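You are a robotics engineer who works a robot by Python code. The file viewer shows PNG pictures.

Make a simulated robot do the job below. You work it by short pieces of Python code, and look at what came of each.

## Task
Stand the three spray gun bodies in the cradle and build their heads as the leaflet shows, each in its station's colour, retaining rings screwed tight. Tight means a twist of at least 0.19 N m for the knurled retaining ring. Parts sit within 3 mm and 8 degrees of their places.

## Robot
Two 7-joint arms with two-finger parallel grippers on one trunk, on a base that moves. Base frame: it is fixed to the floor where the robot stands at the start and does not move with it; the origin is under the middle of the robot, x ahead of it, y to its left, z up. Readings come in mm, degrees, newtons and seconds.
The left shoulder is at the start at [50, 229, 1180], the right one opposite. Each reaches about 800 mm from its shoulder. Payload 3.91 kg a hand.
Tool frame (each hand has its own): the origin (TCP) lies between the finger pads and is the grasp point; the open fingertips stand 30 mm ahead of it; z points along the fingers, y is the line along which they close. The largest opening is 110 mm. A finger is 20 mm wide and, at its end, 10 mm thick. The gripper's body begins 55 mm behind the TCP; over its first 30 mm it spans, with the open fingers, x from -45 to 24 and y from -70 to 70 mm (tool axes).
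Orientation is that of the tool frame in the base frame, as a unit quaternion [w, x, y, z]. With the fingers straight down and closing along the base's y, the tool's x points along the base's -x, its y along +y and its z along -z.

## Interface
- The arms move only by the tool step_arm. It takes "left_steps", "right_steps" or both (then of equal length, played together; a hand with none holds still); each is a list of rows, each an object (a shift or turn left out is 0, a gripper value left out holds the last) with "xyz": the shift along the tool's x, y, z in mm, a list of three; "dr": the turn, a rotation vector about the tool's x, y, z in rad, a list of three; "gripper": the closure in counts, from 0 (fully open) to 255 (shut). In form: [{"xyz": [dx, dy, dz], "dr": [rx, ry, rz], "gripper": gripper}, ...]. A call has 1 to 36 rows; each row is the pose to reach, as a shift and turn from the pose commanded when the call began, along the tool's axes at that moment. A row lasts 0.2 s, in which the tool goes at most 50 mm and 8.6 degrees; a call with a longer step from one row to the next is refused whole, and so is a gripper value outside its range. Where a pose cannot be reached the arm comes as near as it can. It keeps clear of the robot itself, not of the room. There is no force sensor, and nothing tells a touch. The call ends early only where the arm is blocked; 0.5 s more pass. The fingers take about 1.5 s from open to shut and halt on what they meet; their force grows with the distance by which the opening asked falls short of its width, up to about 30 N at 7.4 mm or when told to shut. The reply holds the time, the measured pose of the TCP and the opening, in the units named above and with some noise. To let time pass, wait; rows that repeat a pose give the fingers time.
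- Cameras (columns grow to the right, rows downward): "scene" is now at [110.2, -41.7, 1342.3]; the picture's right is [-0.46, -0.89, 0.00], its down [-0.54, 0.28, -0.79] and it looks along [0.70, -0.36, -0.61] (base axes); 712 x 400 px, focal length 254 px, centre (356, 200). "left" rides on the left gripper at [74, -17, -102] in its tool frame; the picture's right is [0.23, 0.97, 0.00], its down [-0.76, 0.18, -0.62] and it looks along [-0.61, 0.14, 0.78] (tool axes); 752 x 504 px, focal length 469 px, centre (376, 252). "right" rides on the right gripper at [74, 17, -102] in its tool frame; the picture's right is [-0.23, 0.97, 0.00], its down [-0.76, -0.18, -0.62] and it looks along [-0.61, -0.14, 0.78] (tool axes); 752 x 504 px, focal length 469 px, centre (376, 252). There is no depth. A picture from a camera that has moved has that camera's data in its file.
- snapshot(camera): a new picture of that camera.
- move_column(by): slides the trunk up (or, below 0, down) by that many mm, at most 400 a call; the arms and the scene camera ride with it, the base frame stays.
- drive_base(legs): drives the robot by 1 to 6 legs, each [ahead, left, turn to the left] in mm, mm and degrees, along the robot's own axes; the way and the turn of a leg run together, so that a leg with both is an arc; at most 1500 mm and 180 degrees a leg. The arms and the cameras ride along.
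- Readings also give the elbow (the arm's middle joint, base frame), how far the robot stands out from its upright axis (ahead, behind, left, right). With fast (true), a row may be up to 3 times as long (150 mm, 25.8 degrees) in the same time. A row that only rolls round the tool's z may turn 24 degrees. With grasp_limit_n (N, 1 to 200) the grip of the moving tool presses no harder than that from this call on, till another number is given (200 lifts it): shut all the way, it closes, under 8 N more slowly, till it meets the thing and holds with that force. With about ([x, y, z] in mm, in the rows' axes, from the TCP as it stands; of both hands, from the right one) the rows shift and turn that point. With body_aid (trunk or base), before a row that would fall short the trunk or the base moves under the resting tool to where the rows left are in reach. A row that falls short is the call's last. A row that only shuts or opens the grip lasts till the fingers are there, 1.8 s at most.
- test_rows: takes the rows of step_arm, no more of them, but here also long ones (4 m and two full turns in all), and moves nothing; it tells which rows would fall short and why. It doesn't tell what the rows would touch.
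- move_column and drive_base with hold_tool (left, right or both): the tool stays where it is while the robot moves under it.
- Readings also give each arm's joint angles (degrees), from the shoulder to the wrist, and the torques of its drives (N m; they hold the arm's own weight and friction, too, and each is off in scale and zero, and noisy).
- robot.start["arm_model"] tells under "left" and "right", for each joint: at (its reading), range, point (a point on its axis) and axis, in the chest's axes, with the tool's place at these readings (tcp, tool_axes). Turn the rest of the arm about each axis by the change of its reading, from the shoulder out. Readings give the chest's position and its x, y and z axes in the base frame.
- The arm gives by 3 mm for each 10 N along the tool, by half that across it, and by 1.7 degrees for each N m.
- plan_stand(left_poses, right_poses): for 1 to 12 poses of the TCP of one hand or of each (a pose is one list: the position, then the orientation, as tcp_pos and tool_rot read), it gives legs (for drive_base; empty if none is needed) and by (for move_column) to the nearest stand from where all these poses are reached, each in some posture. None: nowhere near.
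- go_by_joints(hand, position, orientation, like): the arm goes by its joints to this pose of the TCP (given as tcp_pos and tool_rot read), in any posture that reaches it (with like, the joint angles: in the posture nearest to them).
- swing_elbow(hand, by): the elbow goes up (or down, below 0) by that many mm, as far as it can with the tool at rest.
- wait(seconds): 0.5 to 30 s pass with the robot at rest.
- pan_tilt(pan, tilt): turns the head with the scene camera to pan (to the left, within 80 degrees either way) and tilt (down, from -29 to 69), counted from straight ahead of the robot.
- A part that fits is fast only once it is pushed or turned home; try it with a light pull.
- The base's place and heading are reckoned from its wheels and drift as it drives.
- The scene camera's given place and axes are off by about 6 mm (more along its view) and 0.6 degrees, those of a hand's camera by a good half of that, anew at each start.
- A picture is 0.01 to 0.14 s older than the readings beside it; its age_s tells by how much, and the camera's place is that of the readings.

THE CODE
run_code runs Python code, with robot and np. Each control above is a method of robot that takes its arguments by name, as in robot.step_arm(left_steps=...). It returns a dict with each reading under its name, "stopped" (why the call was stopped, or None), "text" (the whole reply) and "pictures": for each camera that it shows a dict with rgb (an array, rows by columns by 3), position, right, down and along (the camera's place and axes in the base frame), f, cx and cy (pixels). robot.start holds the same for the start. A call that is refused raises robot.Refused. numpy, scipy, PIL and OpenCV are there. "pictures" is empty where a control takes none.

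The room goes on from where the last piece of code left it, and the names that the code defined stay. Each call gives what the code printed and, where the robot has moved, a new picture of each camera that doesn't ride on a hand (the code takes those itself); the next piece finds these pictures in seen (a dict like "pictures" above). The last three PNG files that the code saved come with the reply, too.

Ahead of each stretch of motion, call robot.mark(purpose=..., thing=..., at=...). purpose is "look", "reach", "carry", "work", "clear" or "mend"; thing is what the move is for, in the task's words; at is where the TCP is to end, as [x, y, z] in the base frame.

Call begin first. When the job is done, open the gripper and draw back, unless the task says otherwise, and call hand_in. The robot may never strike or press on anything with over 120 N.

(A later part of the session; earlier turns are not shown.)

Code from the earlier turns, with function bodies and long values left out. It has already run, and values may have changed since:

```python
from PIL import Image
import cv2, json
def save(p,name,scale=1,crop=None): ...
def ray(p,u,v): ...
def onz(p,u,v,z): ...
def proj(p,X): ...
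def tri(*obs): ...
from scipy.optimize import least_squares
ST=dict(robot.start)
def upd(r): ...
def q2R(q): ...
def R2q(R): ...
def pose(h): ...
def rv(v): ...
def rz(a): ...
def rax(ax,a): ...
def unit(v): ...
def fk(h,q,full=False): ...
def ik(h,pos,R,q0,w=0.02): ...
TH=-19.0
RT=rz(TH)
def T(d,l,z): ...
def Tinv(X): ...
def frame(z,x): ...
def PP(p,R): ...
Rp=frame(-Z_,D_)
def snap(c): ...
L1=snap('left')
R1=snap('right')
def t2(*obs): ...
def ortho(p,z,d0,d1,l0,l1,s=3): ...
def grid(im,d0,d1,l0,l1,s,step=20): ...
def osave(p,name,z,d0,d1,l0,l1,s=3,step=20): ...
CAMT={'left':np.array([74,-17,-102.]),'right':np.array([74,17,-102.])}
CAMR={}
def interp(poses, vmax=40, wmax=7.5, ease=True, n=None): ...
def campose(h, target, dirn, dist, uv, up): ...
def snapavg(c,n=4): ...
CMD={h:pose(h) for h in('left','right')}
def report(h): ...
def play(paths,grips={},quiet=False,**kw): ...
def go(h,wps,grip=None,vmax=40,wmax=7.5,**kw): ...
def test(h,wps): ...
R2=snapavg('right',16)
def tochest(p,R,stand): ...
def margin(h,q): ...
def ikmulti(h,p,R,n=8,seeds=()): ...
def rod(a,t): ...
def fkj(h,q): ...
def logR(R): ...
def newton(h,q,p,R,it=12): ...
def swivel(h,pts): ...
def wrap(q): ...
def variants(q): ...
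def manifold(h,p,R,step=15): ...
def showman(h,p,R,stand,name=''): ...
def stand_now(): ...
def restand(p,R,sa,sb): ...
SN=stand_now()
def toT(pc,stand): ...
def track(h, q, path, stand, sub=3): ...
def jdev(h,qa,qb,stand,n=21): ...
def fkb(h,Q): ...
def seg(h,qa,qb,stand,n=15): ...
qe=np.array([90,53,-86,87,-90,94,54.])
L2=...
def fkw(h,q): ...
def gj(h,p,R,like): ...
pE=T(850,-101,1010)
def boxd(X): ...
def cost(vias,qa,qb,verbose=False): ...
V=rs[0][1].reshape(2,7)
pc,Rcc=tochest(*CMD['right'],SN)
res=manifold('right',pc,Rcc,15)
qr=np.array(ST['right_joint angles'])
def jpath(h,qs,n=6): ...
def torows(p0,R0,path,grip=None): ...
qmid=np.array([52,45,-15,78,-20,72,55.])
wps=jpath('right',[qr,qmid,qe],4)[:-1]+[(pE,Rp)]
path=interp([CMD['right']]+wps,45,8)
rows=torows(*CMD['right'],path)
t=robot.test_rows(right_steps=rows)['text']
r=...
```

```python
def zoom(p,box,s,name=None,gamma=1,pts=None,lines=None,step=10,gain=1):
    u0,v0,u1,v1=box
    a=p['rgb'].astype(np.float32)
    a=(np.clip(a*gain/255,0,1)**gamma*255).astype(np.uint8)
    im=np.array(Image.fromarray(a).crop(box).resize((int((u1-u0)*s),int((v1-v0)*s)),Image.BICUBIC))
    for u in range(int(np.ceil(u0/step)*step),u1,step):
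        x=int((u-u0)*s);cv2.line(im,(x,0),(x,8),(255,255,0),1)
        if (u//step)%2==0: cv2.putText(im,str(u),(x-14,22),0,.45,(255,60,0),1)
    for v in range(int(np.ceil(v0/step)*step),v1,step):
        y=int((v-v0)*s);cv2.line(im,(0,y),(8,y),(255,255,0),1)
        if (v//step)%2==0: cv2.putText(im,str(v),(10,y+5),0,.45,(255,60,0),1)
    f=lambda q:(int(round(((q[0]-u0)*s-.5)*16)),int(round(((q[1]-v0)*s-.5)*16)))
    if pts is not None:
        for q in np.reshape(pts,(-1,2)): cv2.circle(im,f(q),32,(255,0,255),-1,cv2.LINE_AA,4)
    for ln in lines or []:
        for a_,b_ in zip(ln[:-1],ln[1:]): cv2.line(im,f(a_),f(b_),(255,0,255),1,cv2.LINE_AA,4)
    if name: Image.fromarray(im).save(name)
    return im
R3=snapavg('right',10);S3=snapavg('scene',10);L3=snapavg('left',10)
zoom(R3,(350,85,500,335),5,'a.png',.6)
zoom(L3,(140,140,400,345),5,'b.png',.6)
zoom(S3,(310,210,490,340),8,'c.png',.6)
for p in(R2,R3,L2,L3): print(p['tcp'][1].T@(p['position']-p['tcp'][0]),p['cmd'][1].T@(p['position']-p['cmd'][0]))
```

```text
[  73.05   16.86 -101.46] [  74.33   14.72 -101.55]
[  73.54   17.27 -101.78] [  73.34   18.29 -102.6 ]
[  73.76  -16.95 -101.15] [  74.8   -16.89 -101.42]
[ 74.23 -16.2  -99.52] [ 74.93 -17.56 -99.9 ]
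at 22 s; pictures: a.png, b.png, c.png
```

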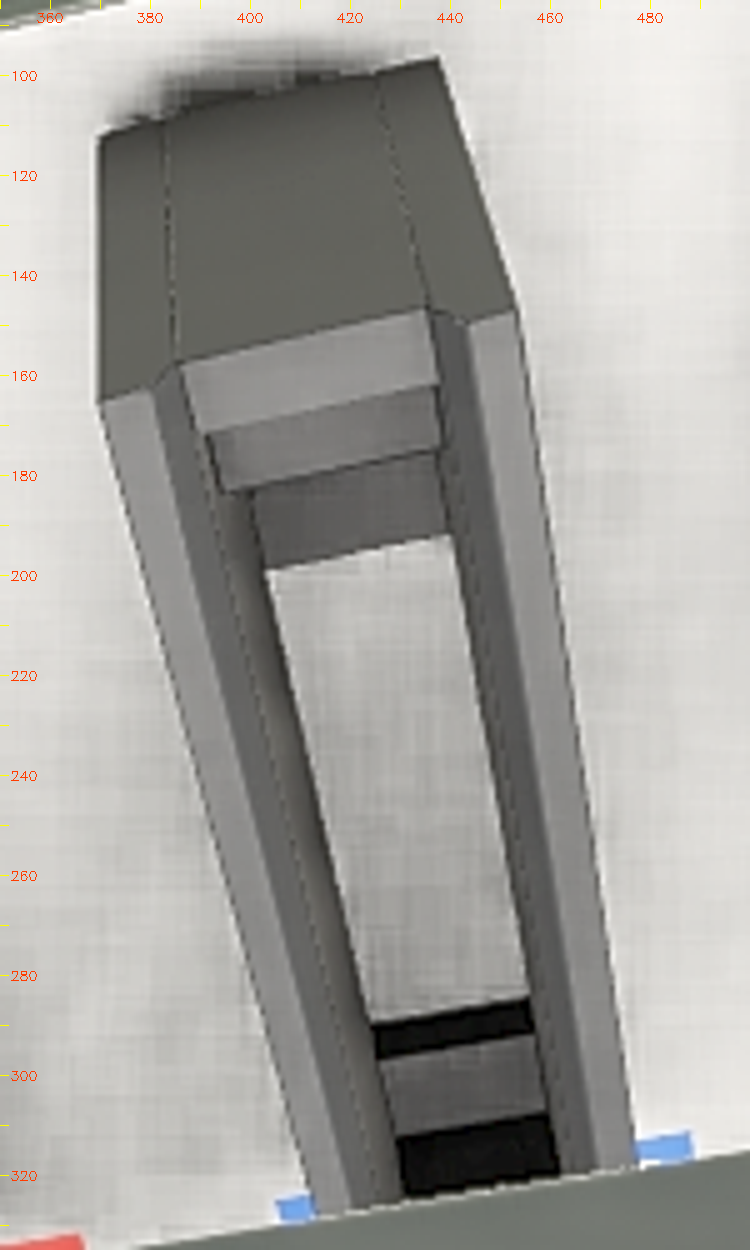

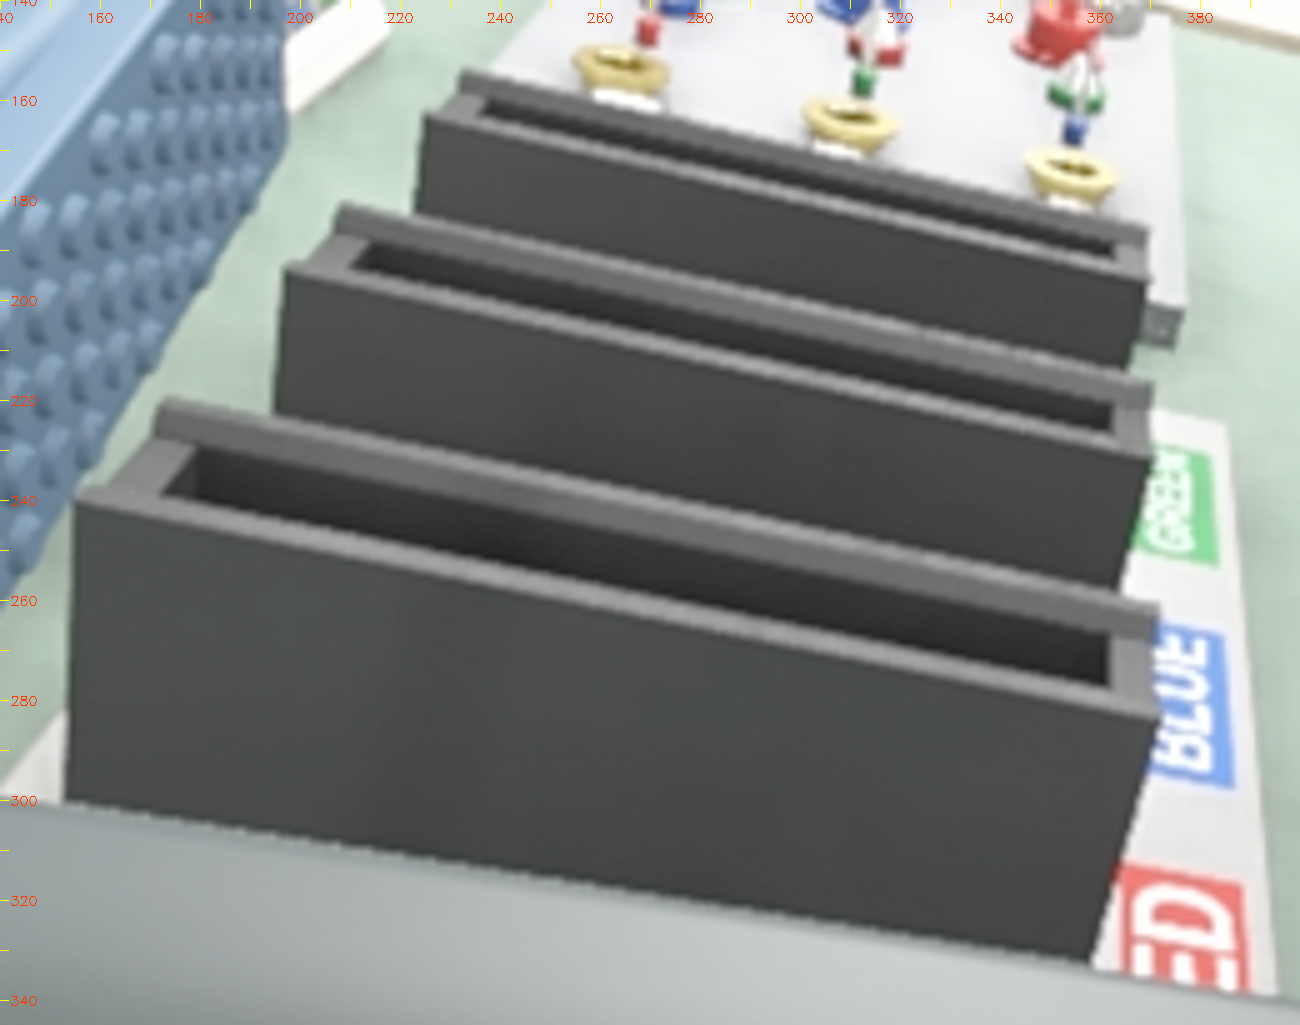

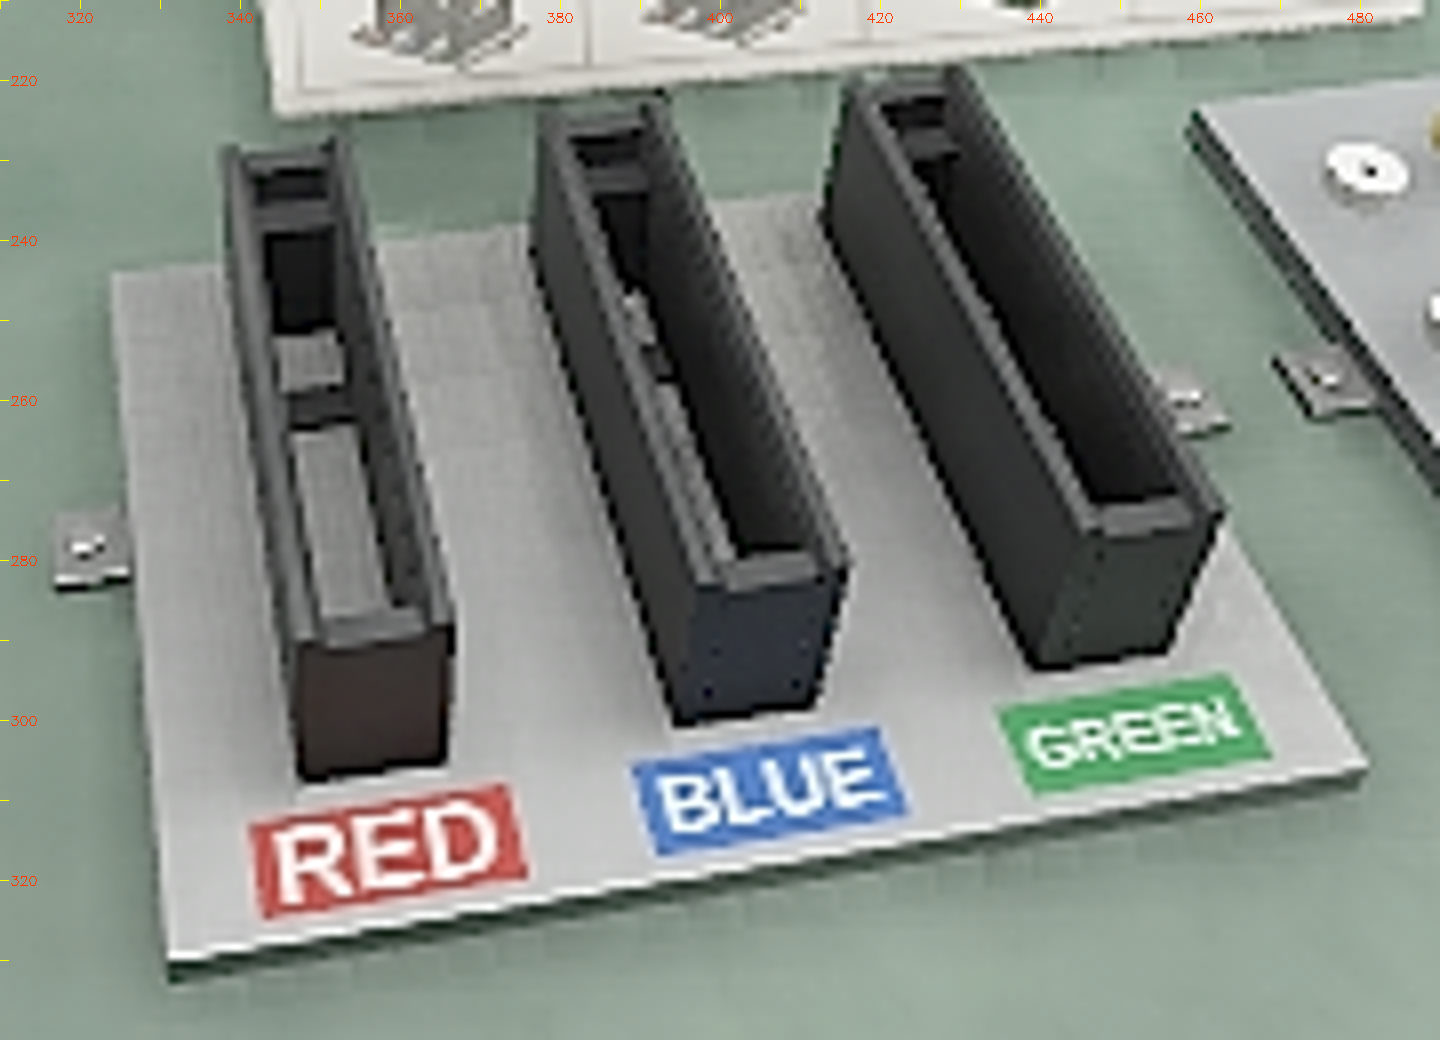

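```python
zoom(L1,(30,0,300,115),6,'a.png',.7)
zoom(R1,(460,70,752,320),5,'b.png',.7)
zoom(R3,(130,0,710,240),3,'c.png',.7,step=20)
```

```text
at 22 s; pictures: a.png, b.png, c.png
```

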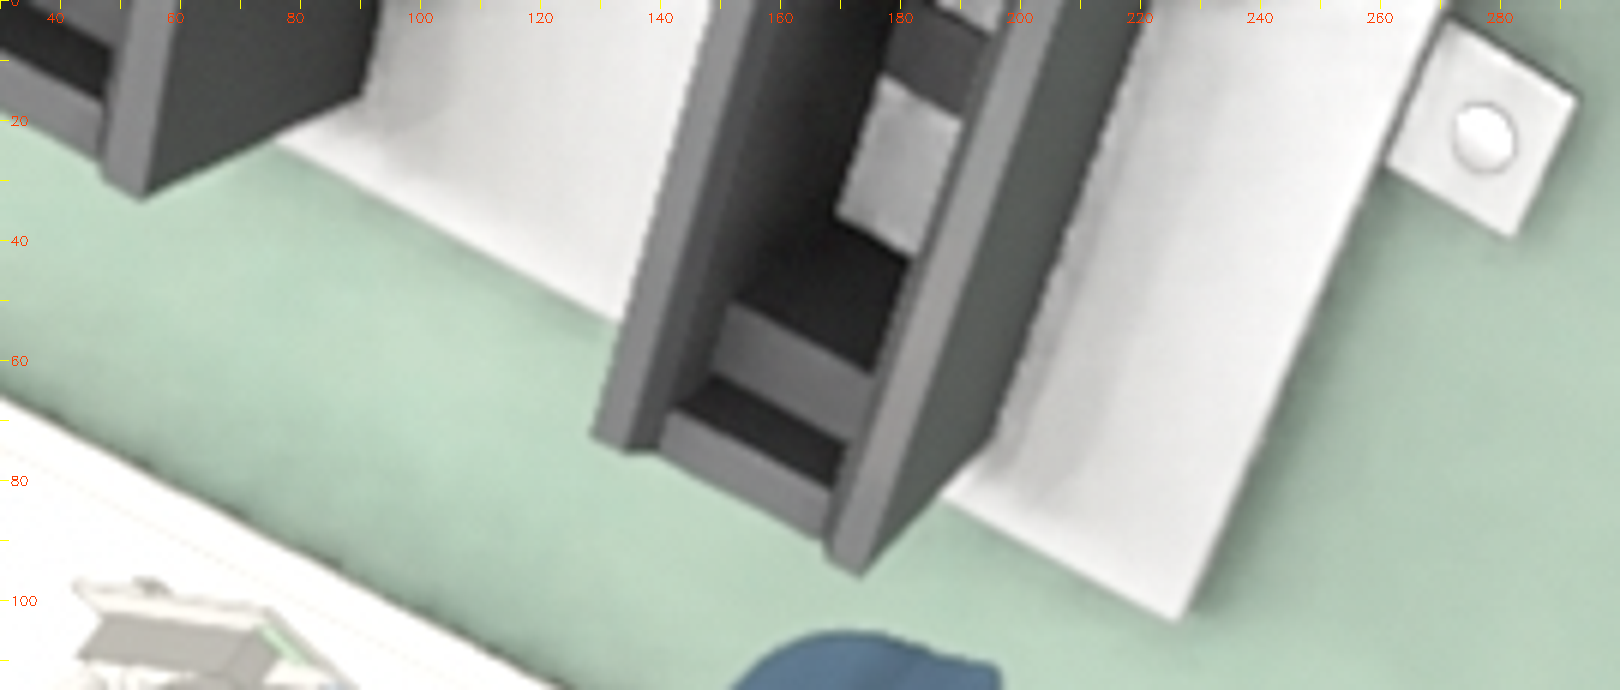

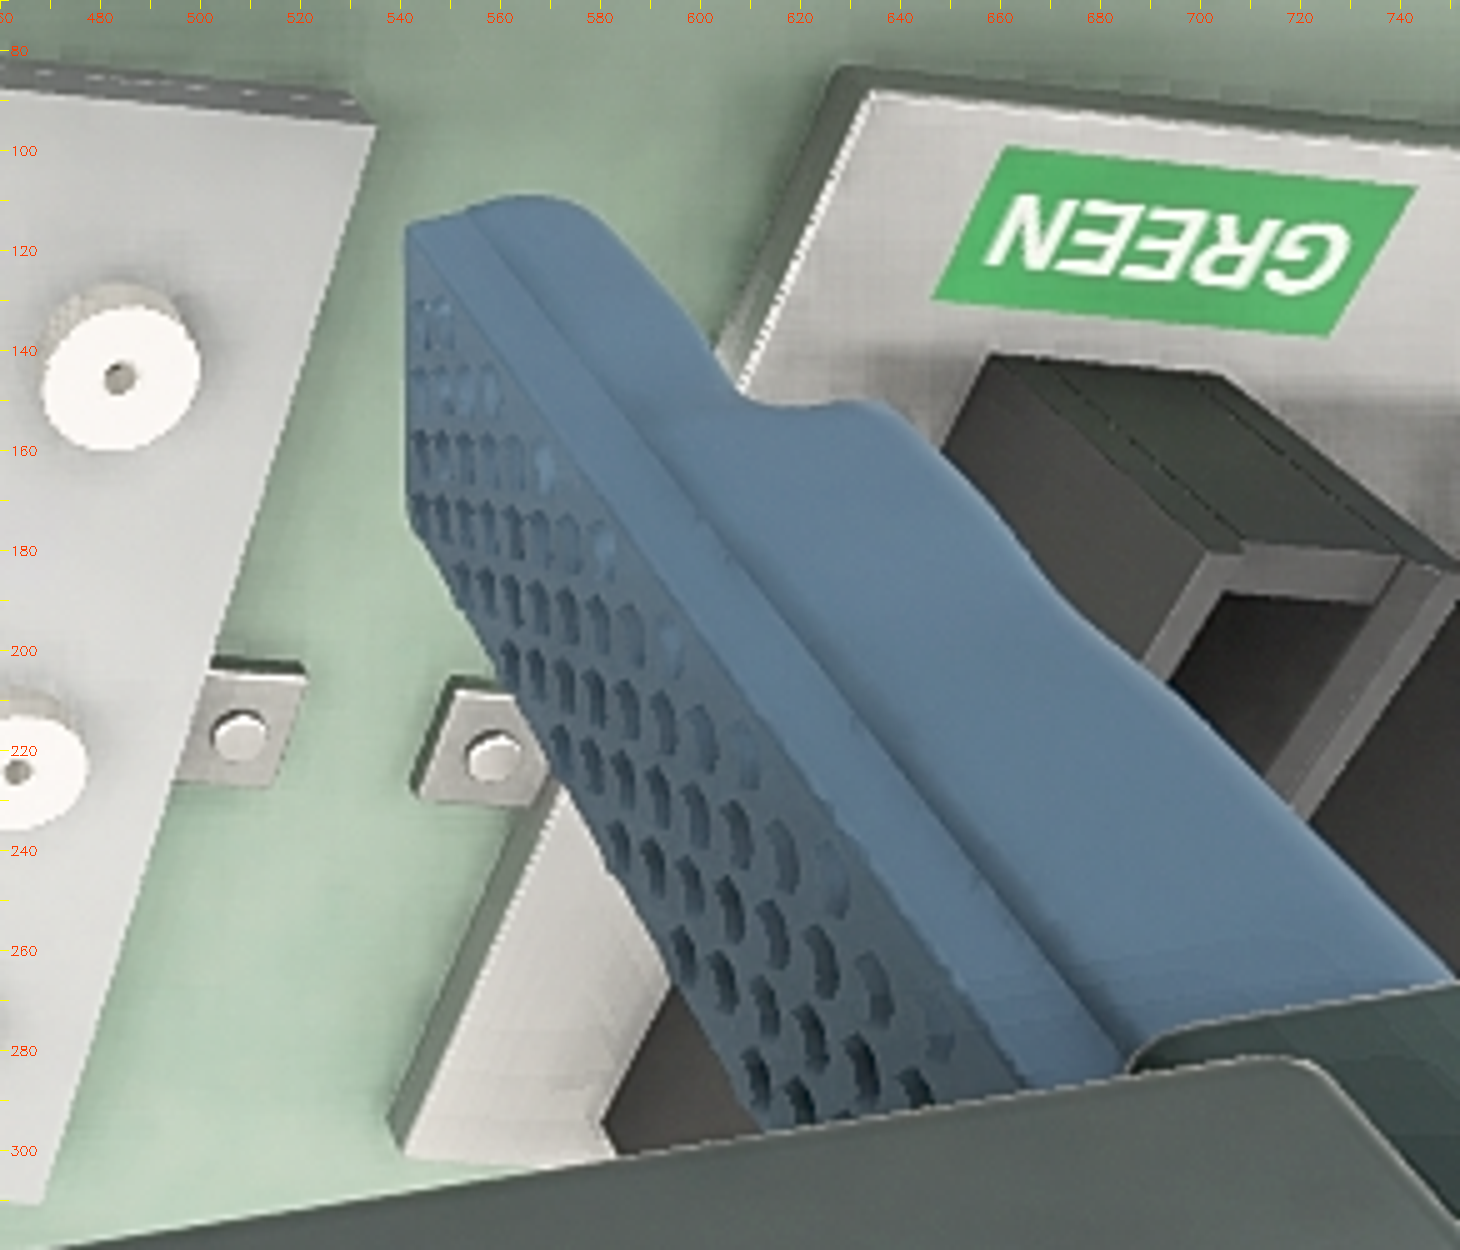

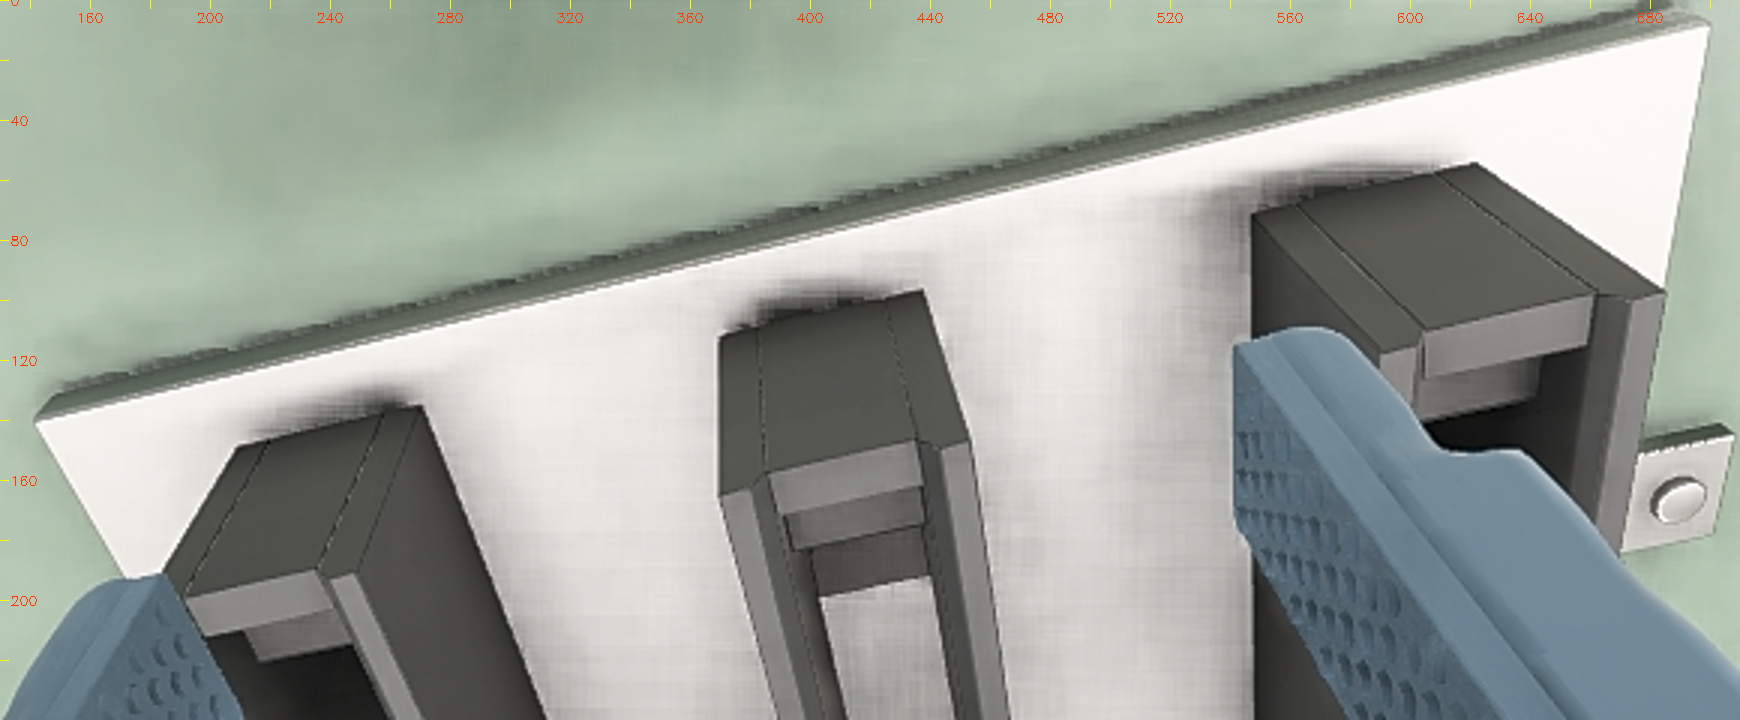

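```python
L1['tcp']=(np.array([671.5,-117.5,1218.95]),q2R([0,0.003,1,0]));R1['tcp']=(np.array([419.9,-632.7,1096.9]),q2R([.001,.003,1,0]))
MNT={c:np.zeros(6) for c in('left','right','scene')}
def camnom(p,c):
    Rc=np.stack([p['right'],p['down'],p['along']],1);u,s,vt=np.linalg.svd(Rc);Rc=u@vt
    if c=='scene': return np.array(p['position'],float),Rc
    Rt=p['tcp'][1];Rt=rv(.5*logR(Rc@CAMR[c].T@Rt.T))@Rt
    return p['tcp'][0]+Rt@CAMT[c],Rt@CAMR[c]
def mk(p,c,mnt=None,noise=None):
    if 'nom' not in p: p['nom']=camnom(p,c)
    o,Rc=p['nom'];mnt=MNT[c] if mnt is None else mnt
    o=o+Rc@mnt[:3];Rc=Rc@rv(np.radians(mnt[3:]))
    if noise is not None:
        Rn=rv(np.radians(noise[3:]));piv=p['tcp'][0] if c!='scene' else o
        o=piv+Rn@(o-piv)+noise[:3];Rc=Rn@Rc
    q=dict(p);q.update(position=o,right=Rc[:,0],down=Rc[:,1],along=Rc[:,2]);return q
PAR=dict(d0=825,l0=-118,z0=852,yaw=0,P=100,Wo=20,Ln=165,Hh=68,Wi=12.5,He=63,Te=8,Pw=153,Pf=15,Pn=-205,r1f=-10,r1n=-20,r1h=45,r2f=-50,r2n=-60,r2h=5,r3f=-135,r3n=-145,r3h=15,Lw=33,Lf=-172,Lnn=-195,tra=-187,trb=-224,trf=37,trh=0)
SH={}   # name -> (picture, camera, stand, obs)
SH['L1']=(L1,'left',1,[('C(0,P-Wo,Hh)',128.2,72.5),('C(0,P+Wo,Hh)',173.5,96.3),('C(0,P+Wo,0)',195.7,72.8),('C(Pf,Pw,0)',226.2,103.8),('C(0,Wo,Hh)',53.7,33.5),('C(0,Wo,0)',90.2,16.2),('C(-Te,P-Wi,He)',141.8,67.7),('C(r1f,P-Wi,r1h)',148.7,62),('C(r1n,P-Wi,r1h)',152.3,50),('C(r1n,P-Wi,0)',169.2,35.5),('C(r2f,P-Wi,r2h)',176.7,12.5),('C(r2n,P-Wi,r2h)',179.5,1.7)])
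SH['R1']=(R1,'right',1,[('C(Pn,-Pw,0)',634.6,88.2),('C(Pf,-Pw,0)',540.6,301.2),('C(-Ln,-P-Wo,0)',658,140.6),('C(-Ln,-P+Wo,0)',704,144.6),('C(-Ln,-P-Wo,Hh)',701,180),('C(0,-P-Wo,0)',580.2,294.6),('C(Lnn,-P-Lw,0)',661,99),('C(Lnn,-P+Lw,0)',743.6,107.2),('C(Lf,-P-Lw,0)',646.2,129.6),('C(Lf,-P+Lw,0)',725.6,137.4),('C(tra,trb,trh)',535.2,95),('C(trf,trb,trh)',468.6,311)])
SH['R3']=(R3,'right',1,[('C(Pf,Pw,0)',142,140.4),('C(Pf,-Pw,0)',699.7,8),('C(0,Wo,0)',370,111.8),('C(0,-Wo,0)',437.6,96.4),('C(0,Wo,Hh)',370,165.4),('C(0,-Wo,Hh)',453,146.2),('C(0,P+Wo,0)',209.2,148.4),('C(0,P-Wo,0)',270.5,135),('C(0,P-Wo,Hh)',249,191),('C(0,-P+Wo,0)',547.5,71.3),('C(0,-P-Wo,0)',622.3,54.2),('C(0,-P-Wo,Hh)',684.7,97),('C(0,-P+Wo,Hh)',590.2,117.3),
 ('C(Lf,-P+Lw,0)',530,304.5),('C(Lf,Lw,0)',405,324.8),('C(Lf,-Lw,0)',488,311),('C(Lf,P-Lw,0)',366.5,331.8),
 ('C(0,Wi,He)',385.4,157.2),('C(0,-Wi,He)',435.4,146.2),('C(-Te,Wi,He)',389,171.6),('C(-Te,-Wi,He)',437.2,161.4),('C(r1n,Wi,r1h)',394.4,183.2),('C(r1n,-Wi,r1h)',438,174.6),('C(r2n,Wi,r2h)',403.6,198.8),('C(r2n,-Wi,r2h)',440.6,191.6),('C(r3f,Wi,0)',424,289.8),('C(r3f,-Wi,0)',455.6,284),('C(r3f,Wi,r3h)',425.2,296.8),('C(r3f,-Wi,r3h)',457,291.2),('C(r3n,Wi,r3h)',429,312.4),('C(r3n,-Wi,r3h)',459.6,307.2)])
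SH['L3']=(L3,'left',1,[('C(0,P+Wo,Hh)',155,238.6),('C(-Ln,P+Wo,Hh)',372,283.2),('C(0,P-Wo,Hh)',172.6,219.4),('C(-Ln,P-Wo,Hh)',371.8,260.6),('C(0,Wo,Hh)',197.2,193.6),('C(-Ln,Wo,Hh)',370.6,231.6),('C(0,-Wo,Hh)',208,180.4),('C(-Ln,-Wo,Hh)',370.6,216.2),('C(0,-P+Wo,Hh)',224.8,162.8),('C(-Ln,-P+Wo,Hh)',369.8,196.4),('C(0,-P-Wo,Hh)',232.2,154),('C(-Ln,-P-Wo,Hh)',369.6,185.2),('C(Pn,-Pw,0)',385.2,224.6),('C(tra,trb,trh)',377.2,201.4),('C(Lnn,-P+Lw,0)',383.8,253.4),('C(Lnn,-Lw,0)',384.8,266.6),('C(Lnn,Lw,0)',387.2,297.8),('C(Lnn,P-Lw,0)',388.6,316.6)])
SH['S3']=(S3,'scene',1,[('C(Pn,Pw,0)',330.9,330.1),('C(Pn,-Pw,0)',481,305.6),('C(Pf,Pw,0)',323.9,244),('C(-Ln,P+Wo,0)',347.1,307.8),('C(-Ln,P-Wo,0)',366,305.6),('C(-Ln,Wo,0)',394.1,301),('C(-Ln,-Wo,0)',411.9,298.5),('C(-Ln,-P+Wo,0)',439,293.9),('C(-Ln,-P-Wo,0)',456,291.8),('C(0,P+Wo,Hh)',337.9,228.3),('C(0,P-Wo,Hh)',353.5,226.8),('C(-Ln,-P-Wo,Hh)',463.1,274),('C(-Ln,-Wo,Hh)',416.3,280.3),('C(r1n,P+Wi,r1h)',343,239),('C(r1n,P+Wi,0)',344.4,251.8),('C(r1n,P-Wi,0)',352.1,251.1),('C(r2f,P+Wi,r2h)',345.4,259.3),('C(r2n,P+Wi,0)',346.5,264),('C(r2n,P-Wi,0)',354.1,263.4),('C(trf,trb,trh)',459.6,223.3)])
def env(par):
    e=dict(par);M=RT@rz(par['yaw']);o=T(par['d0'],par['l0'],par['z0'])
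    e['C']=lambda a,b,c:o+M@np.array([a,b,c]);e['T']=T;e['np']=np
    return e
STERR={};NOISE={}
_cc={}
def ev(s,e):
    if s not in _cc:_cc[s]=compile(s,'x','eval')
    return eval(_cc[s],e)
def BA(ref,verbose=True):
    keys=list(PAR);names=list(SH);stands=sorted({SH[n][2] for n in names}-{ref});cams=['left','right','scene']
    def unpack(x):
        i=len(keys);par=dict(zip(keys,x[:i]));mn={c:x[i+6*k:i+6*k+6] for k,c in enumerate(cams)};i+=18
        no={n:x[i+6*k:i+6*k+6] for k,n in enumerate(names)};i+=6*len(names)
        se={s:x[i+3*k:i+3*k+3] for k,s in enumerate(stands)};se[ref]=np.zeros(3);return par,mn,no,se
    x0=np.r_[[PAR[k] for k in keys],np.concatenate([MNT[c] for c in cams]),np.concatenate([NOISE.get(n,np.zeros(6)) for n in names]),np.zeros(3*len(stands))]
    def f(x,det=False):
        par,mn,no,se=unpack(x);e=env(par);r=[];D={};cache={}
        for n in names:
            p,c,s,obs=SH[n];q=mk(p,c,mn[c],no[n])
            for o in obs:
                if o[0] not in cache: cache[o[0]]=ev(o[0],e)
            X=np.array([cache[o[0]] for o in obs]);pv=T(800,-118,0)
            X=(X-pv)@rz(se[s][2]).T+pv+[se[s][0],se[s][1],0]
            d=proj(q,X)-np.array([o[1:3] for o in obs]);D[n]=d
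            r.append((d/np.array([[o[3] if len(o)>3 else .4] for o in obs])).ravel());r.append(no[n]/(np.array([1,1,1,.15,.15,.15]) if c=='scene' else np.array([.3,.3,.3,.07,.07,.07])))
        for c in cams: r.append(mn[c]/(np.array([4,4,8,.4,.4,.4]) if c=='scene' else np.array([2.2,2.2,4,.25,.25,.25])))
        for s in stands: r.append(se[s]/[8,8,.7])
        r.append((x[:len(keys)]-x0[:len(keys)])/100)
        return D if det else np.concatenate(r)
    s=least_squares(f,x0,loss='soft_l1',f_scale=2,max_nfev=15)
    par,mn,no,se=unpack(s.x);PAR.update(par);MNT.update(mn);NOISE.update(no);STERR.update(se)
    sd=np.sqrt(np.diag(np.linalg.inv(s.jac.T@s.jac)))
    if verbose:
        print({k:(round(float(par[k]),2),round(float(sd[i]),2)) for i,k in enumerate(keys)})
        for k,c in enumerate(cams): print(c,mn[c],sd[len(keys)+6*k:len(keys)+6*k+6])
        D=f(s.x,True)
        for n in names:
            e=np.linalg.norm(D[n],axis=1);print(n,'rms %.2f'%np.sqrt((e**2).mean()),'worst',SH[n][3][e.argmax()][0],D[n][e.argmax()],'noise',no[n])
        print(se)
BA(1)
```

```text
{'d0': (826.14, 0.69), 'l0': (-116.97, 0.76), 'z0': (852.53, 1.57), 'yaw': (0.04, 0.15), 'P': (97.7, 0.37), 'Wo': (19.3, 0.11), 'Ln': (164.87, 0.59), 'Hh': (65.99, 0.52), 'Wi': (11.51, 0.1), 'He': (62.16, 0.62), 'Te': (7.52, 0.25), 'Pw': (153.74, 0.62), 'Pf': (14.69, 0.24), 'Pn': (-204.5, 1.04), 'r1f': (-9.78, 0.84), 'r1n': (-20.54, 0.37), 'r1h': (45.54, 0.85), 'r2f': (-49.68, 2.06), 'r2n': (-58.92, 0.81), 'r2h': (4.84, 1.44), 'r3f': (-135.28, 1.96), 'r3n': (-145.44, 3.1), 'r3h': (15.22, 2.31), 'Lw': (32.69, 0.18), 'Lf': (-172.61, 0.63), 'Lnn': (-195.98, 0.67), 'tra': (-187.44, 1.85), 'trb': (-223.76, 1.02), 'trf': (36.91, 1.21), 'trh': (0.02, 0.91)}
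left [ 0.03  0.5  -0.28 -0.59 -0.17  0.66] [1.31 1.28 1.63 0.17 0.16 0.17]
right [ 1.18  0.59  0.63  0.88  0.39 -0.08] [1.06 1.16 1.3  0.17 0.18 0.16]
scene [-0.01 -0.07  0.07  0.23 -0.21 -0.05] [2.44 2.55 2.52 0.26 0.24 0.21]
L1 rms 2.39 worst C(r2f,P-Wi,r2h) [ 0.72 -5.38] noise [-0.11  0.22  0.02  0.37  0.42  0.03]
R1 rms 1.85 worst C(Pn,-Pw,0) [-0.07 -3.85] noise [-0.08 -0.27 -0.03 -0.75  0.02 -0.03]
R3 rms 2.35 worst C(r3f,Wi,0) [-0.61 -5.07] noise [-1.35 -0.68 -0.05 -0.27 -0.46 -0.11]
L3 rms 2.29 worst C(0,P+Wo,Hh) [-0.81  5.07] noise [ 0.25  0.28 -0.35  0.08 -0.11  0.33]
S3 rms 0.99 worst C(r2n,P+Wi,0) [-1.17  1.01] noise [ 0.09 -0.04  0.01 -0.01 -0.1   0.08]
{1: array([0., 0., 0.])}
at 22 s; pictures: none, as the robot has not moved
```

```python
def fit_single(n,extra):
    p,c,s,obs=SH[n];e=env(PAR);X=np.array([ev(o[0],e) for o in obs]);U=np.array([o[1:3] for o in obs])
    q=mk(p,c,MNT[c],NOISE[n]);print(n);print(np.c_[U,proj(q,X)-U].round(1).tolist())
for n in SH: fit_single(n,0)
# straightness of the long plate edge in R3
g=cv2.cvtColor(R3['rgb'],cv2.COLOR_RGB2GRAY).astype(float)
us=np.arange(150,690,20);vs=[]
for u in us:
    v0=int(140.4+(u-142)*(8-140.4)/557.7);col=g[v0-7:v0+8,u-1:u+2].mean(1);d=np.diff(col);k=d.argmax();w=np.maximum(d[max(k-1,0):k+2],0);vs.append(v0-7+1+(np.arange(max(k-1,0),max(k-1,0)+len(w))*w).sum()/w.sum())
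print(np.array(vs)-np.polyval(np.polyfit(us,vs,1),us))
```

```text
L1
[[128.2, 72.5, -0.3, 1.5], [173.5, 96.3, 0.3, 0.9], [195.7, 72.8, -0.1, -0.6], [226.2, 103.8, 0.4, -0.1], [53.7, 33.5, -2.2, 1.9], [90.2, 16.2, -0.5, -0.3], [141.8, 67.7, -0.5, 1.8], [148.7, 62.0, 0.5, -1.0], [152.3, 50.0, 0.2, -0.1], [169.2, 35.5, 0.8, 0.1], [176.7, 12.5, 0.7, -5.4], [179.5, 1.7, 1.0, -4.5]]
R1
[[634.6, 88.2, -0.1, -3.9], [540.6, 301.2, -0.5, 0.1], [658.0, 140.6, -0.4, -0.7], [704.0, 144.6, 0.7, 0.1], [701.0, 180.0, 2.3, 1.6], [580.2, 294.6, 0.4, -1.0], [661.0, 99.0, -1.1, 0.1], [743.6, 107.2, 0.1, 0.8], [646.2, 129.6, -0.6, -0.7], [725.6, 137.4, 0.8, -0.3], [535.2, 95.0, -1.7, 2.7], [468.6, 311.0, -1.3, 0.5]]
R3
[[142.0, 140.4, 0.0, -0.7], [699.7, 8.0, -1.4, -0.7], [370.0, 111.8, 0.2, 0.5], [437.6, 96.4, -0.2, 0.4], [370.0, 165.4, -0.2, -0.4], [453.0, 146.2, 1.0, 0.7], [209.2, 148.4, 1.6, 0.6], [270.5, 135.0, 1.5, -0.1], [249.0, 191.0, -0.6, 0.2], [547.5, 71.3, -2.0, 0.6], [622.3, 54.2, -2.5, 0.6], [684.7, 97.0, 1.6, -0.1], [590.2, 117.3, 0.8, 0.1], [530.0, 304.5, 0.7, -1.4], [405.0, 324.8, -0.2, -0.6], [488.0, 311.0, 0.1, -0.8], [366.5, 331.8, -1.5, -0.9], [385.4, 157.2, 0.9, 0.5], [435.4, 146.2, 0.3, 0.8], [389.0, 171.6, 0.7, 0.4], [437.2, 161.4, 1.0, 0.3], [394.4, 183.2, -0.4, -4.1], [438.0, 174.6, 0.3, -4.8], [403.6, 198.8, 0.3, 2.2], [440.6, 191.6, -0.6, 2.1], [424.0, 289.8, -0.6, -5.1], [455.6, 284.0, -1.1, -4.8], [425.2, 296.8, 0.1, 2.0], [457.0, 291.2, 0.6, 2.0], [429.0, 312.4, -1.4, -3.5], [459.6, 307.2, -0.3, -3.7]]
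L3
[[155.0, 238.6, -0.8, 5.1], [372.0, 283.2, 0.2, 1.9], [172.6, 219.4, 0.5, 2.3], [371.8, 260.6, -0.1, 0.2], [197.2, 193.6, -0.8, 1.2], [370.6, 231.6, 0.4, -1.0], [208.0, 180.4, 0.7, 0.0], [370.6, 216.2, 0.0, -1.8], [224.8, 162.8, -0.3, -0.7], [369.8, 196.4, 0.4, -2.9], [232.2, 154.0, 1.1, -2.0], [369.6, 185.2, 0.3, -3.3], [385.2, 224.6, 2.0, -0.9], [377.2, 201.4, -3.0, 0.1], [383.8, 253.4, -0.6, 0.2], [384.8, 266.6, -0.7, 0.6], [387.2, 297.8, -0.8, 2.0], [388.6, 316.6, -0.9, 2.4]]
S3
[[330.9, 330.1, -0.1, -0.9], [481.0, 305.6, 0.3, 1.0], [323.9, 244.0, 1.0, 0.2], [347.1, 307.8, 0.4, -0.7], [366.0, 305.6, 0.1, -1.1], [394.1, 301.0, -0.2, -0.5], [411.9, 298.5, -0.2, -0.5], [439.0, 293.9, -0.6, 0.4], [456.0, 291.8, -0.5, 0.0], [337.9, 228.3, 0.6, -0.2], [353.5, 226.8, 1.0, -0.4], [463.1, 274.0, 0.3, -1.2], [416.3, 280.3, -0.1, -1.2], [343.0, 239.0, -0.0, 0.9], [344.4, 251.8, -0.8, 0.9], [352.1, 251.1, 0.6, 0.5], [345.4, 259.3, -0.6, 1.3], [346.5, 264.0, -1.2, 1.0], [354.1, 263.4, 0.8, 0.4], [459.6, 223.3, -0.9, 0.2]]
[-0.04 -0.16 -0.17  0.02  0.11 -0.11 -0.04  0.2   0.14 -0.1  -0.01  0.2   0.17 -0.07 -0.04  0.1   0.18  0.01 -0.04 -0.29  0.04  0.02 -0.05  0.02 -0.    0.03
 -0.12]
at 22 s; pictures: none, as the robot has not moved
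```

```python
_ls=least_squares
import scipy.optimize as so
def least_squares(f,x0,**kw):
    if kw.get('loss')=='soft_l1':
        s=so.least_squares(f,x0,method='lm',max_nfev=len(x0)*12)
        return so.least_squares(f,s.x,loss='soft_l1',f_scale=2,max_nfev=5,x_scale='jac')
    return so.least_squares(f,x0,**kw)
BA(1)
```

```text
{'d0': (825.81, 0.46), 'l0': (-117.74, 0.42), 'z0': (862.36, 0.76), 'yaw': (0.12, 0.12), 'P': (95.11, 0.22), 'Wo': (18.67, 0.07), 'Ln': (163.67, 0.39), 'Hh': (61.11, 0.23), 'Wi': (11.21, 0.07), 'He': (57.14, 0.34), 'Te': (7.6, 0.18), 'Pw': (149.03, 0.36), 'Pf': (13.5, 0.17), 'Pn': (-200.63, 0.49), 'r1f': (-9.45, 0.43), 'r1n': (-20.92, 0.22), 'r1h': (45.36, 0.44), 'r2f': (-45.26, 0.45), 'r2n': (-55.24, 0.31), 'r2h': (6.15, 0.48), 'r3f': (-138.08, 0.45), 'r3n': (-154.32, 0.65), 'r3h': (7.5, 0.42), 'Lw': (31.91, 0.13), 'Lf': (-171.39, 0.41), 'Lnn': (-195.15, 0.44), 'tra': (-190.07, 0.52), 'trb': (-219.88, 0.51), 'trf': (29.9, 0.81), 'trh': (3.14, 0.58)}
left [-1.76  1.76  2.71  0.26 -0.12 -0.01] [1.19 0.84 1.   0.1  0.11 0.11]
right [ 3.88  0.22  1.1   0.2   0.34 -0.02] [0.65 0.83 0.66 0.09 0.1  0.11]
scene [ 1.05 -2.83 11.81  0.33  0.01  0.12] [2.21 2.34 1.91 0.24 0.22 0.19]
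L1 rms 0.65 worst C(r1n,P-Wi,0) [1.31 0.22] noise [ 0.08 -0.01 -0.03  0.01 -0.02  0.01]
R1 rms 0.36 worst C(Pf,-Pw,0) [0.37 0.53] noise [-0.04  0.01  0.   -0.03  0.02 -0.  ]
R3 rms 0.49 worst C(r1n,-Wi,r1h) [ 0.89 -0.51] noise [-0.08 -0.02 -0.   -0.04  0.02  0.02]
L3 rms 0.47 worst C(0,Wo,Hh) [-0.93  0.05] noise [ 0.03  0.04  0.03 -0.04  0.01  0.03]
S3 rms 0.73 worst C(r2n,P+Wi,0) [-1.74 -0.22] noise [ 0.16 -0.16  0.04 -0.01 -0.04 -0.01]
{1: array([0., 0., 0.])}
at 22 s; pictures: none, as the robot has not moved
```

```python
def drive_to(stand,**kw):
    x,y,hd=ST['robot x, y, heading'];tp=T(stand[0],stand[1],0);dh=stand[2]+TH-hd
    dv=rz(-hd-dh/2)@(tp-[x,y,0]);a=np.radians(dh)/2
    if abs(a)>1e-6: dv*=a/np.sin(a)
    r=upd(robot.drive_base(legs=[[float(dv[0]),float(dv[1]),float(dh)]],**kw))
    for h in CMD: CMD[h]=pose(h)
    print(r['stopped'],np.round(stand_now(),1));report('left');report('right');return r
robot.mark(purpose='reach',thing='spray gun body',at=T(940,141,1010).tolist())
r=drive_to((342,90,36))
R4=snapavg('right',6);L4=snapavg('left',6);S4=snapavg('scene',6)
save(R4,'r.png',2);save(L4,'l.png',2)
```

```text
None [ 338.    93.2   35.8 1179.4]
left t=23.7 T [ 699.73  377.47 1056.9 ] meas-cmd [0. 0. 0.] [0. 0. 0.] w 110.1 q [59.7, 34.6, -71.8, 80.3, -10.5, 65.8, -98.4] tq [14.35, 0.33, 6.5, 2.58, 0.91, 0.14, 0.14] elb [ 341.88  571.76 1051.5 ] chest 1179.4
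right t=23.7 T [ 936.57  139.62 1010.1 ] meas-cmd [0. 0. 0.] [0. 0. 0.] w 109.9 q [72.8, 48.9, -60.5, 86.9, -102.7, 105.4, 52.0] tq [12.84, 2.77, 5.51, 0.35, -0.05, -0.01, 0.18] elb [ 813.98 -124.79 1126.4 ] chest 1179.4
at 24 s; pictures: scene, r.png, l.png
```

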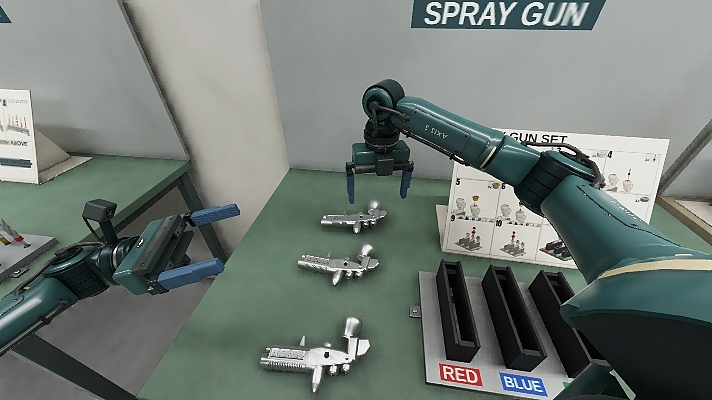

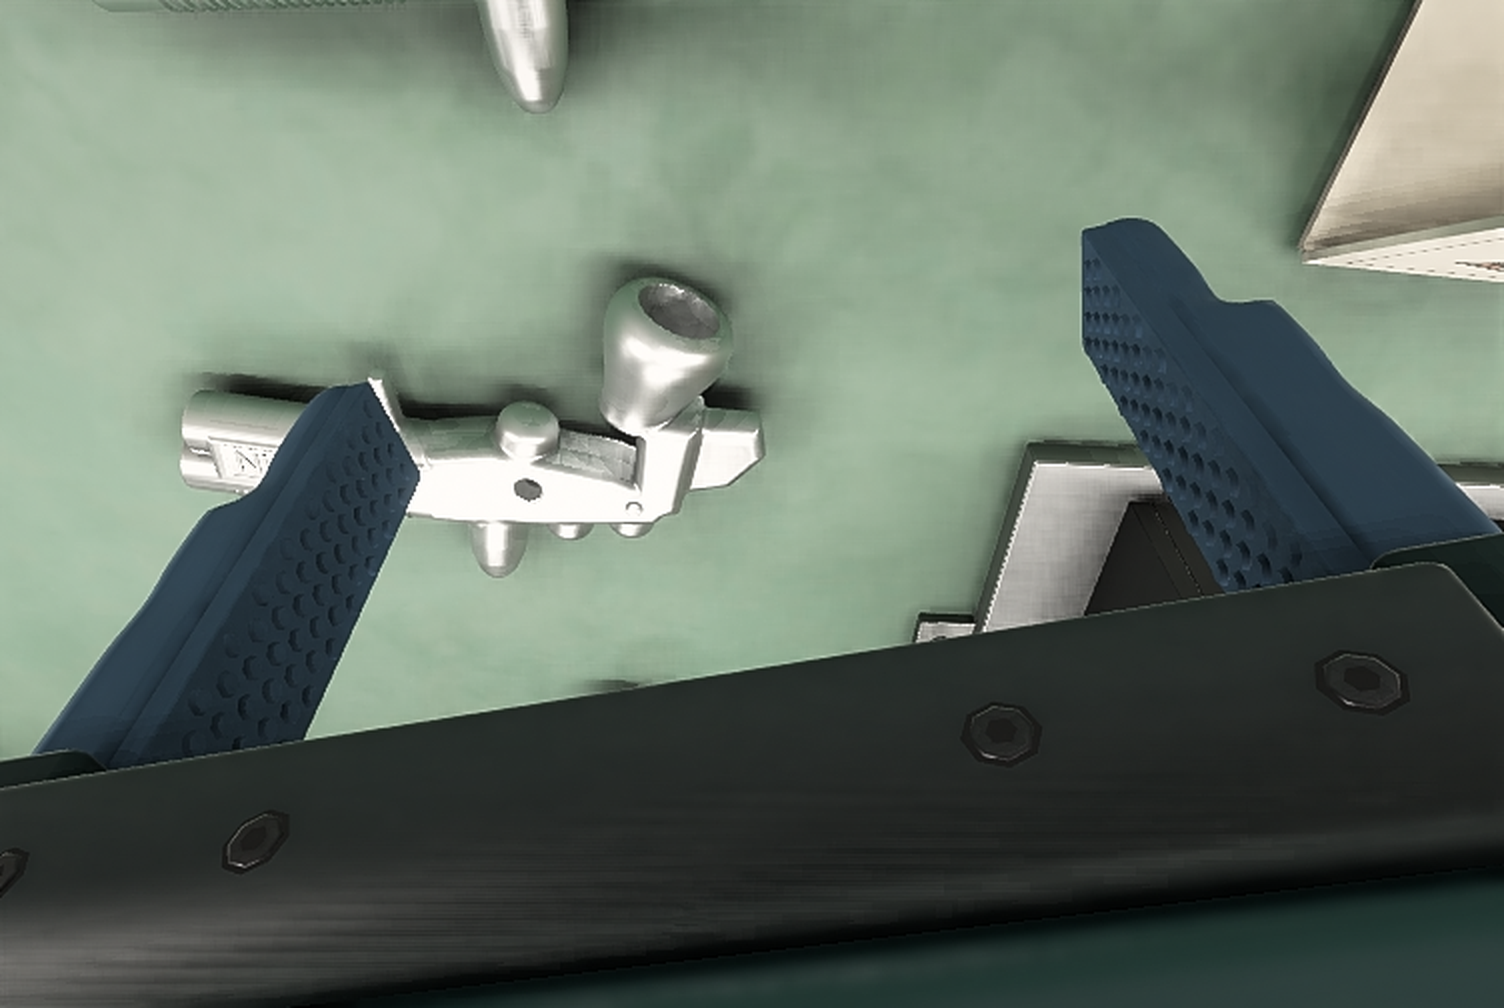

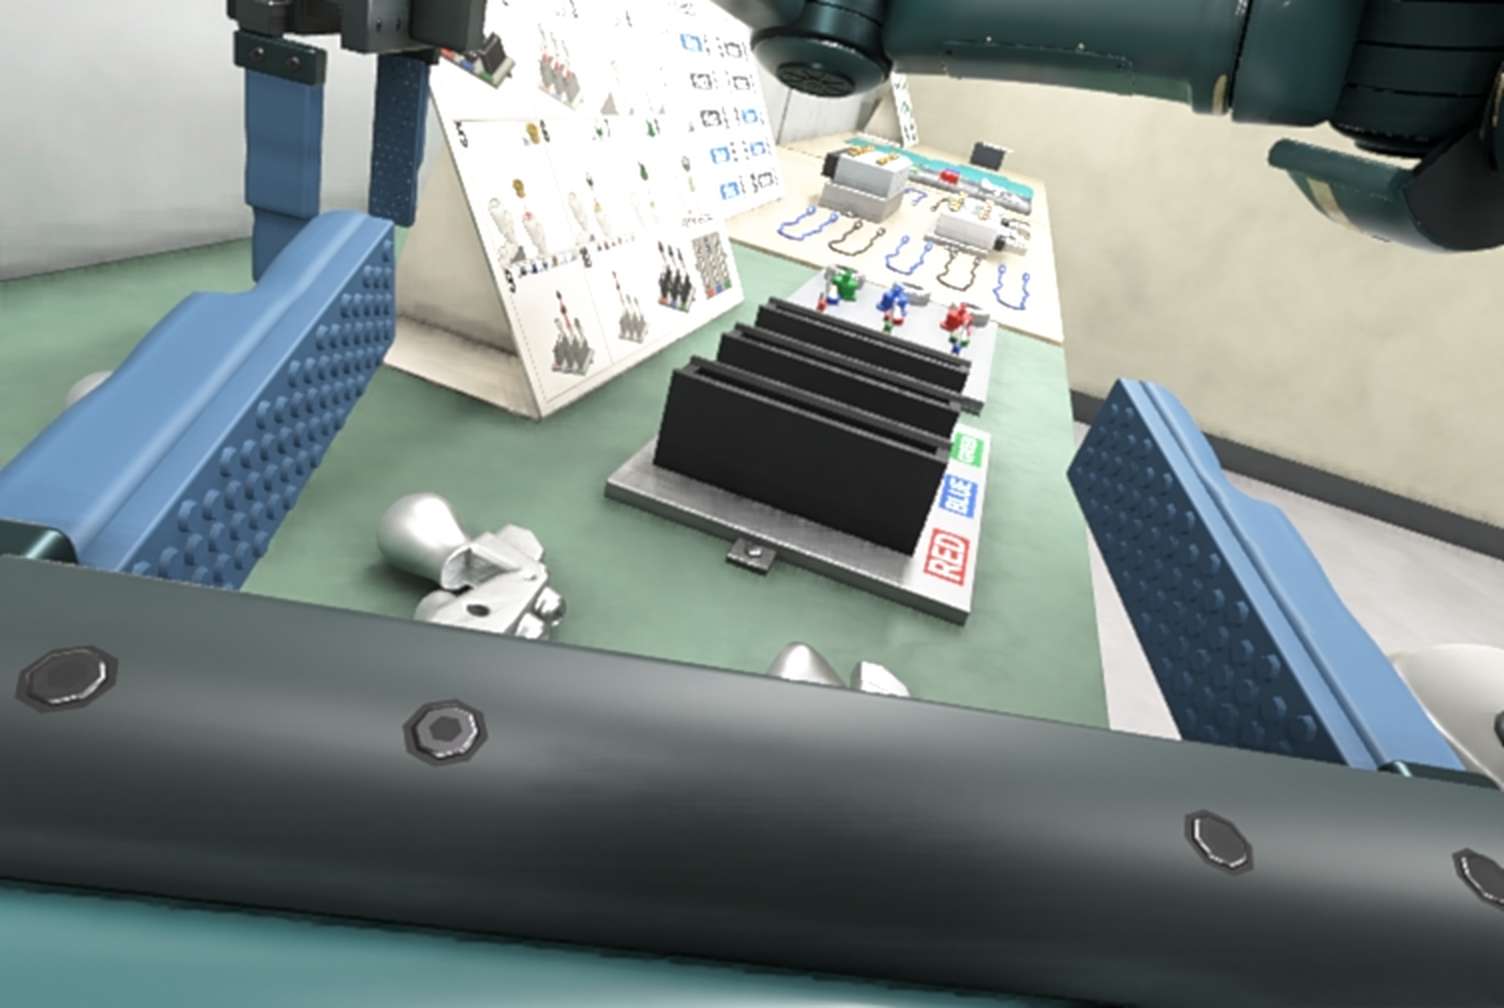

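```python
zoom(L4,(290,140,510,320),6,'a.png',.6)
zoom(R4,(80,125,400,300),5,'b.png',1.6)
zoom(L4,(175,235,295,325),10,'c.png',1.4)
```

```text
at 24 s; pictures: a.png, b.png, c.png
```

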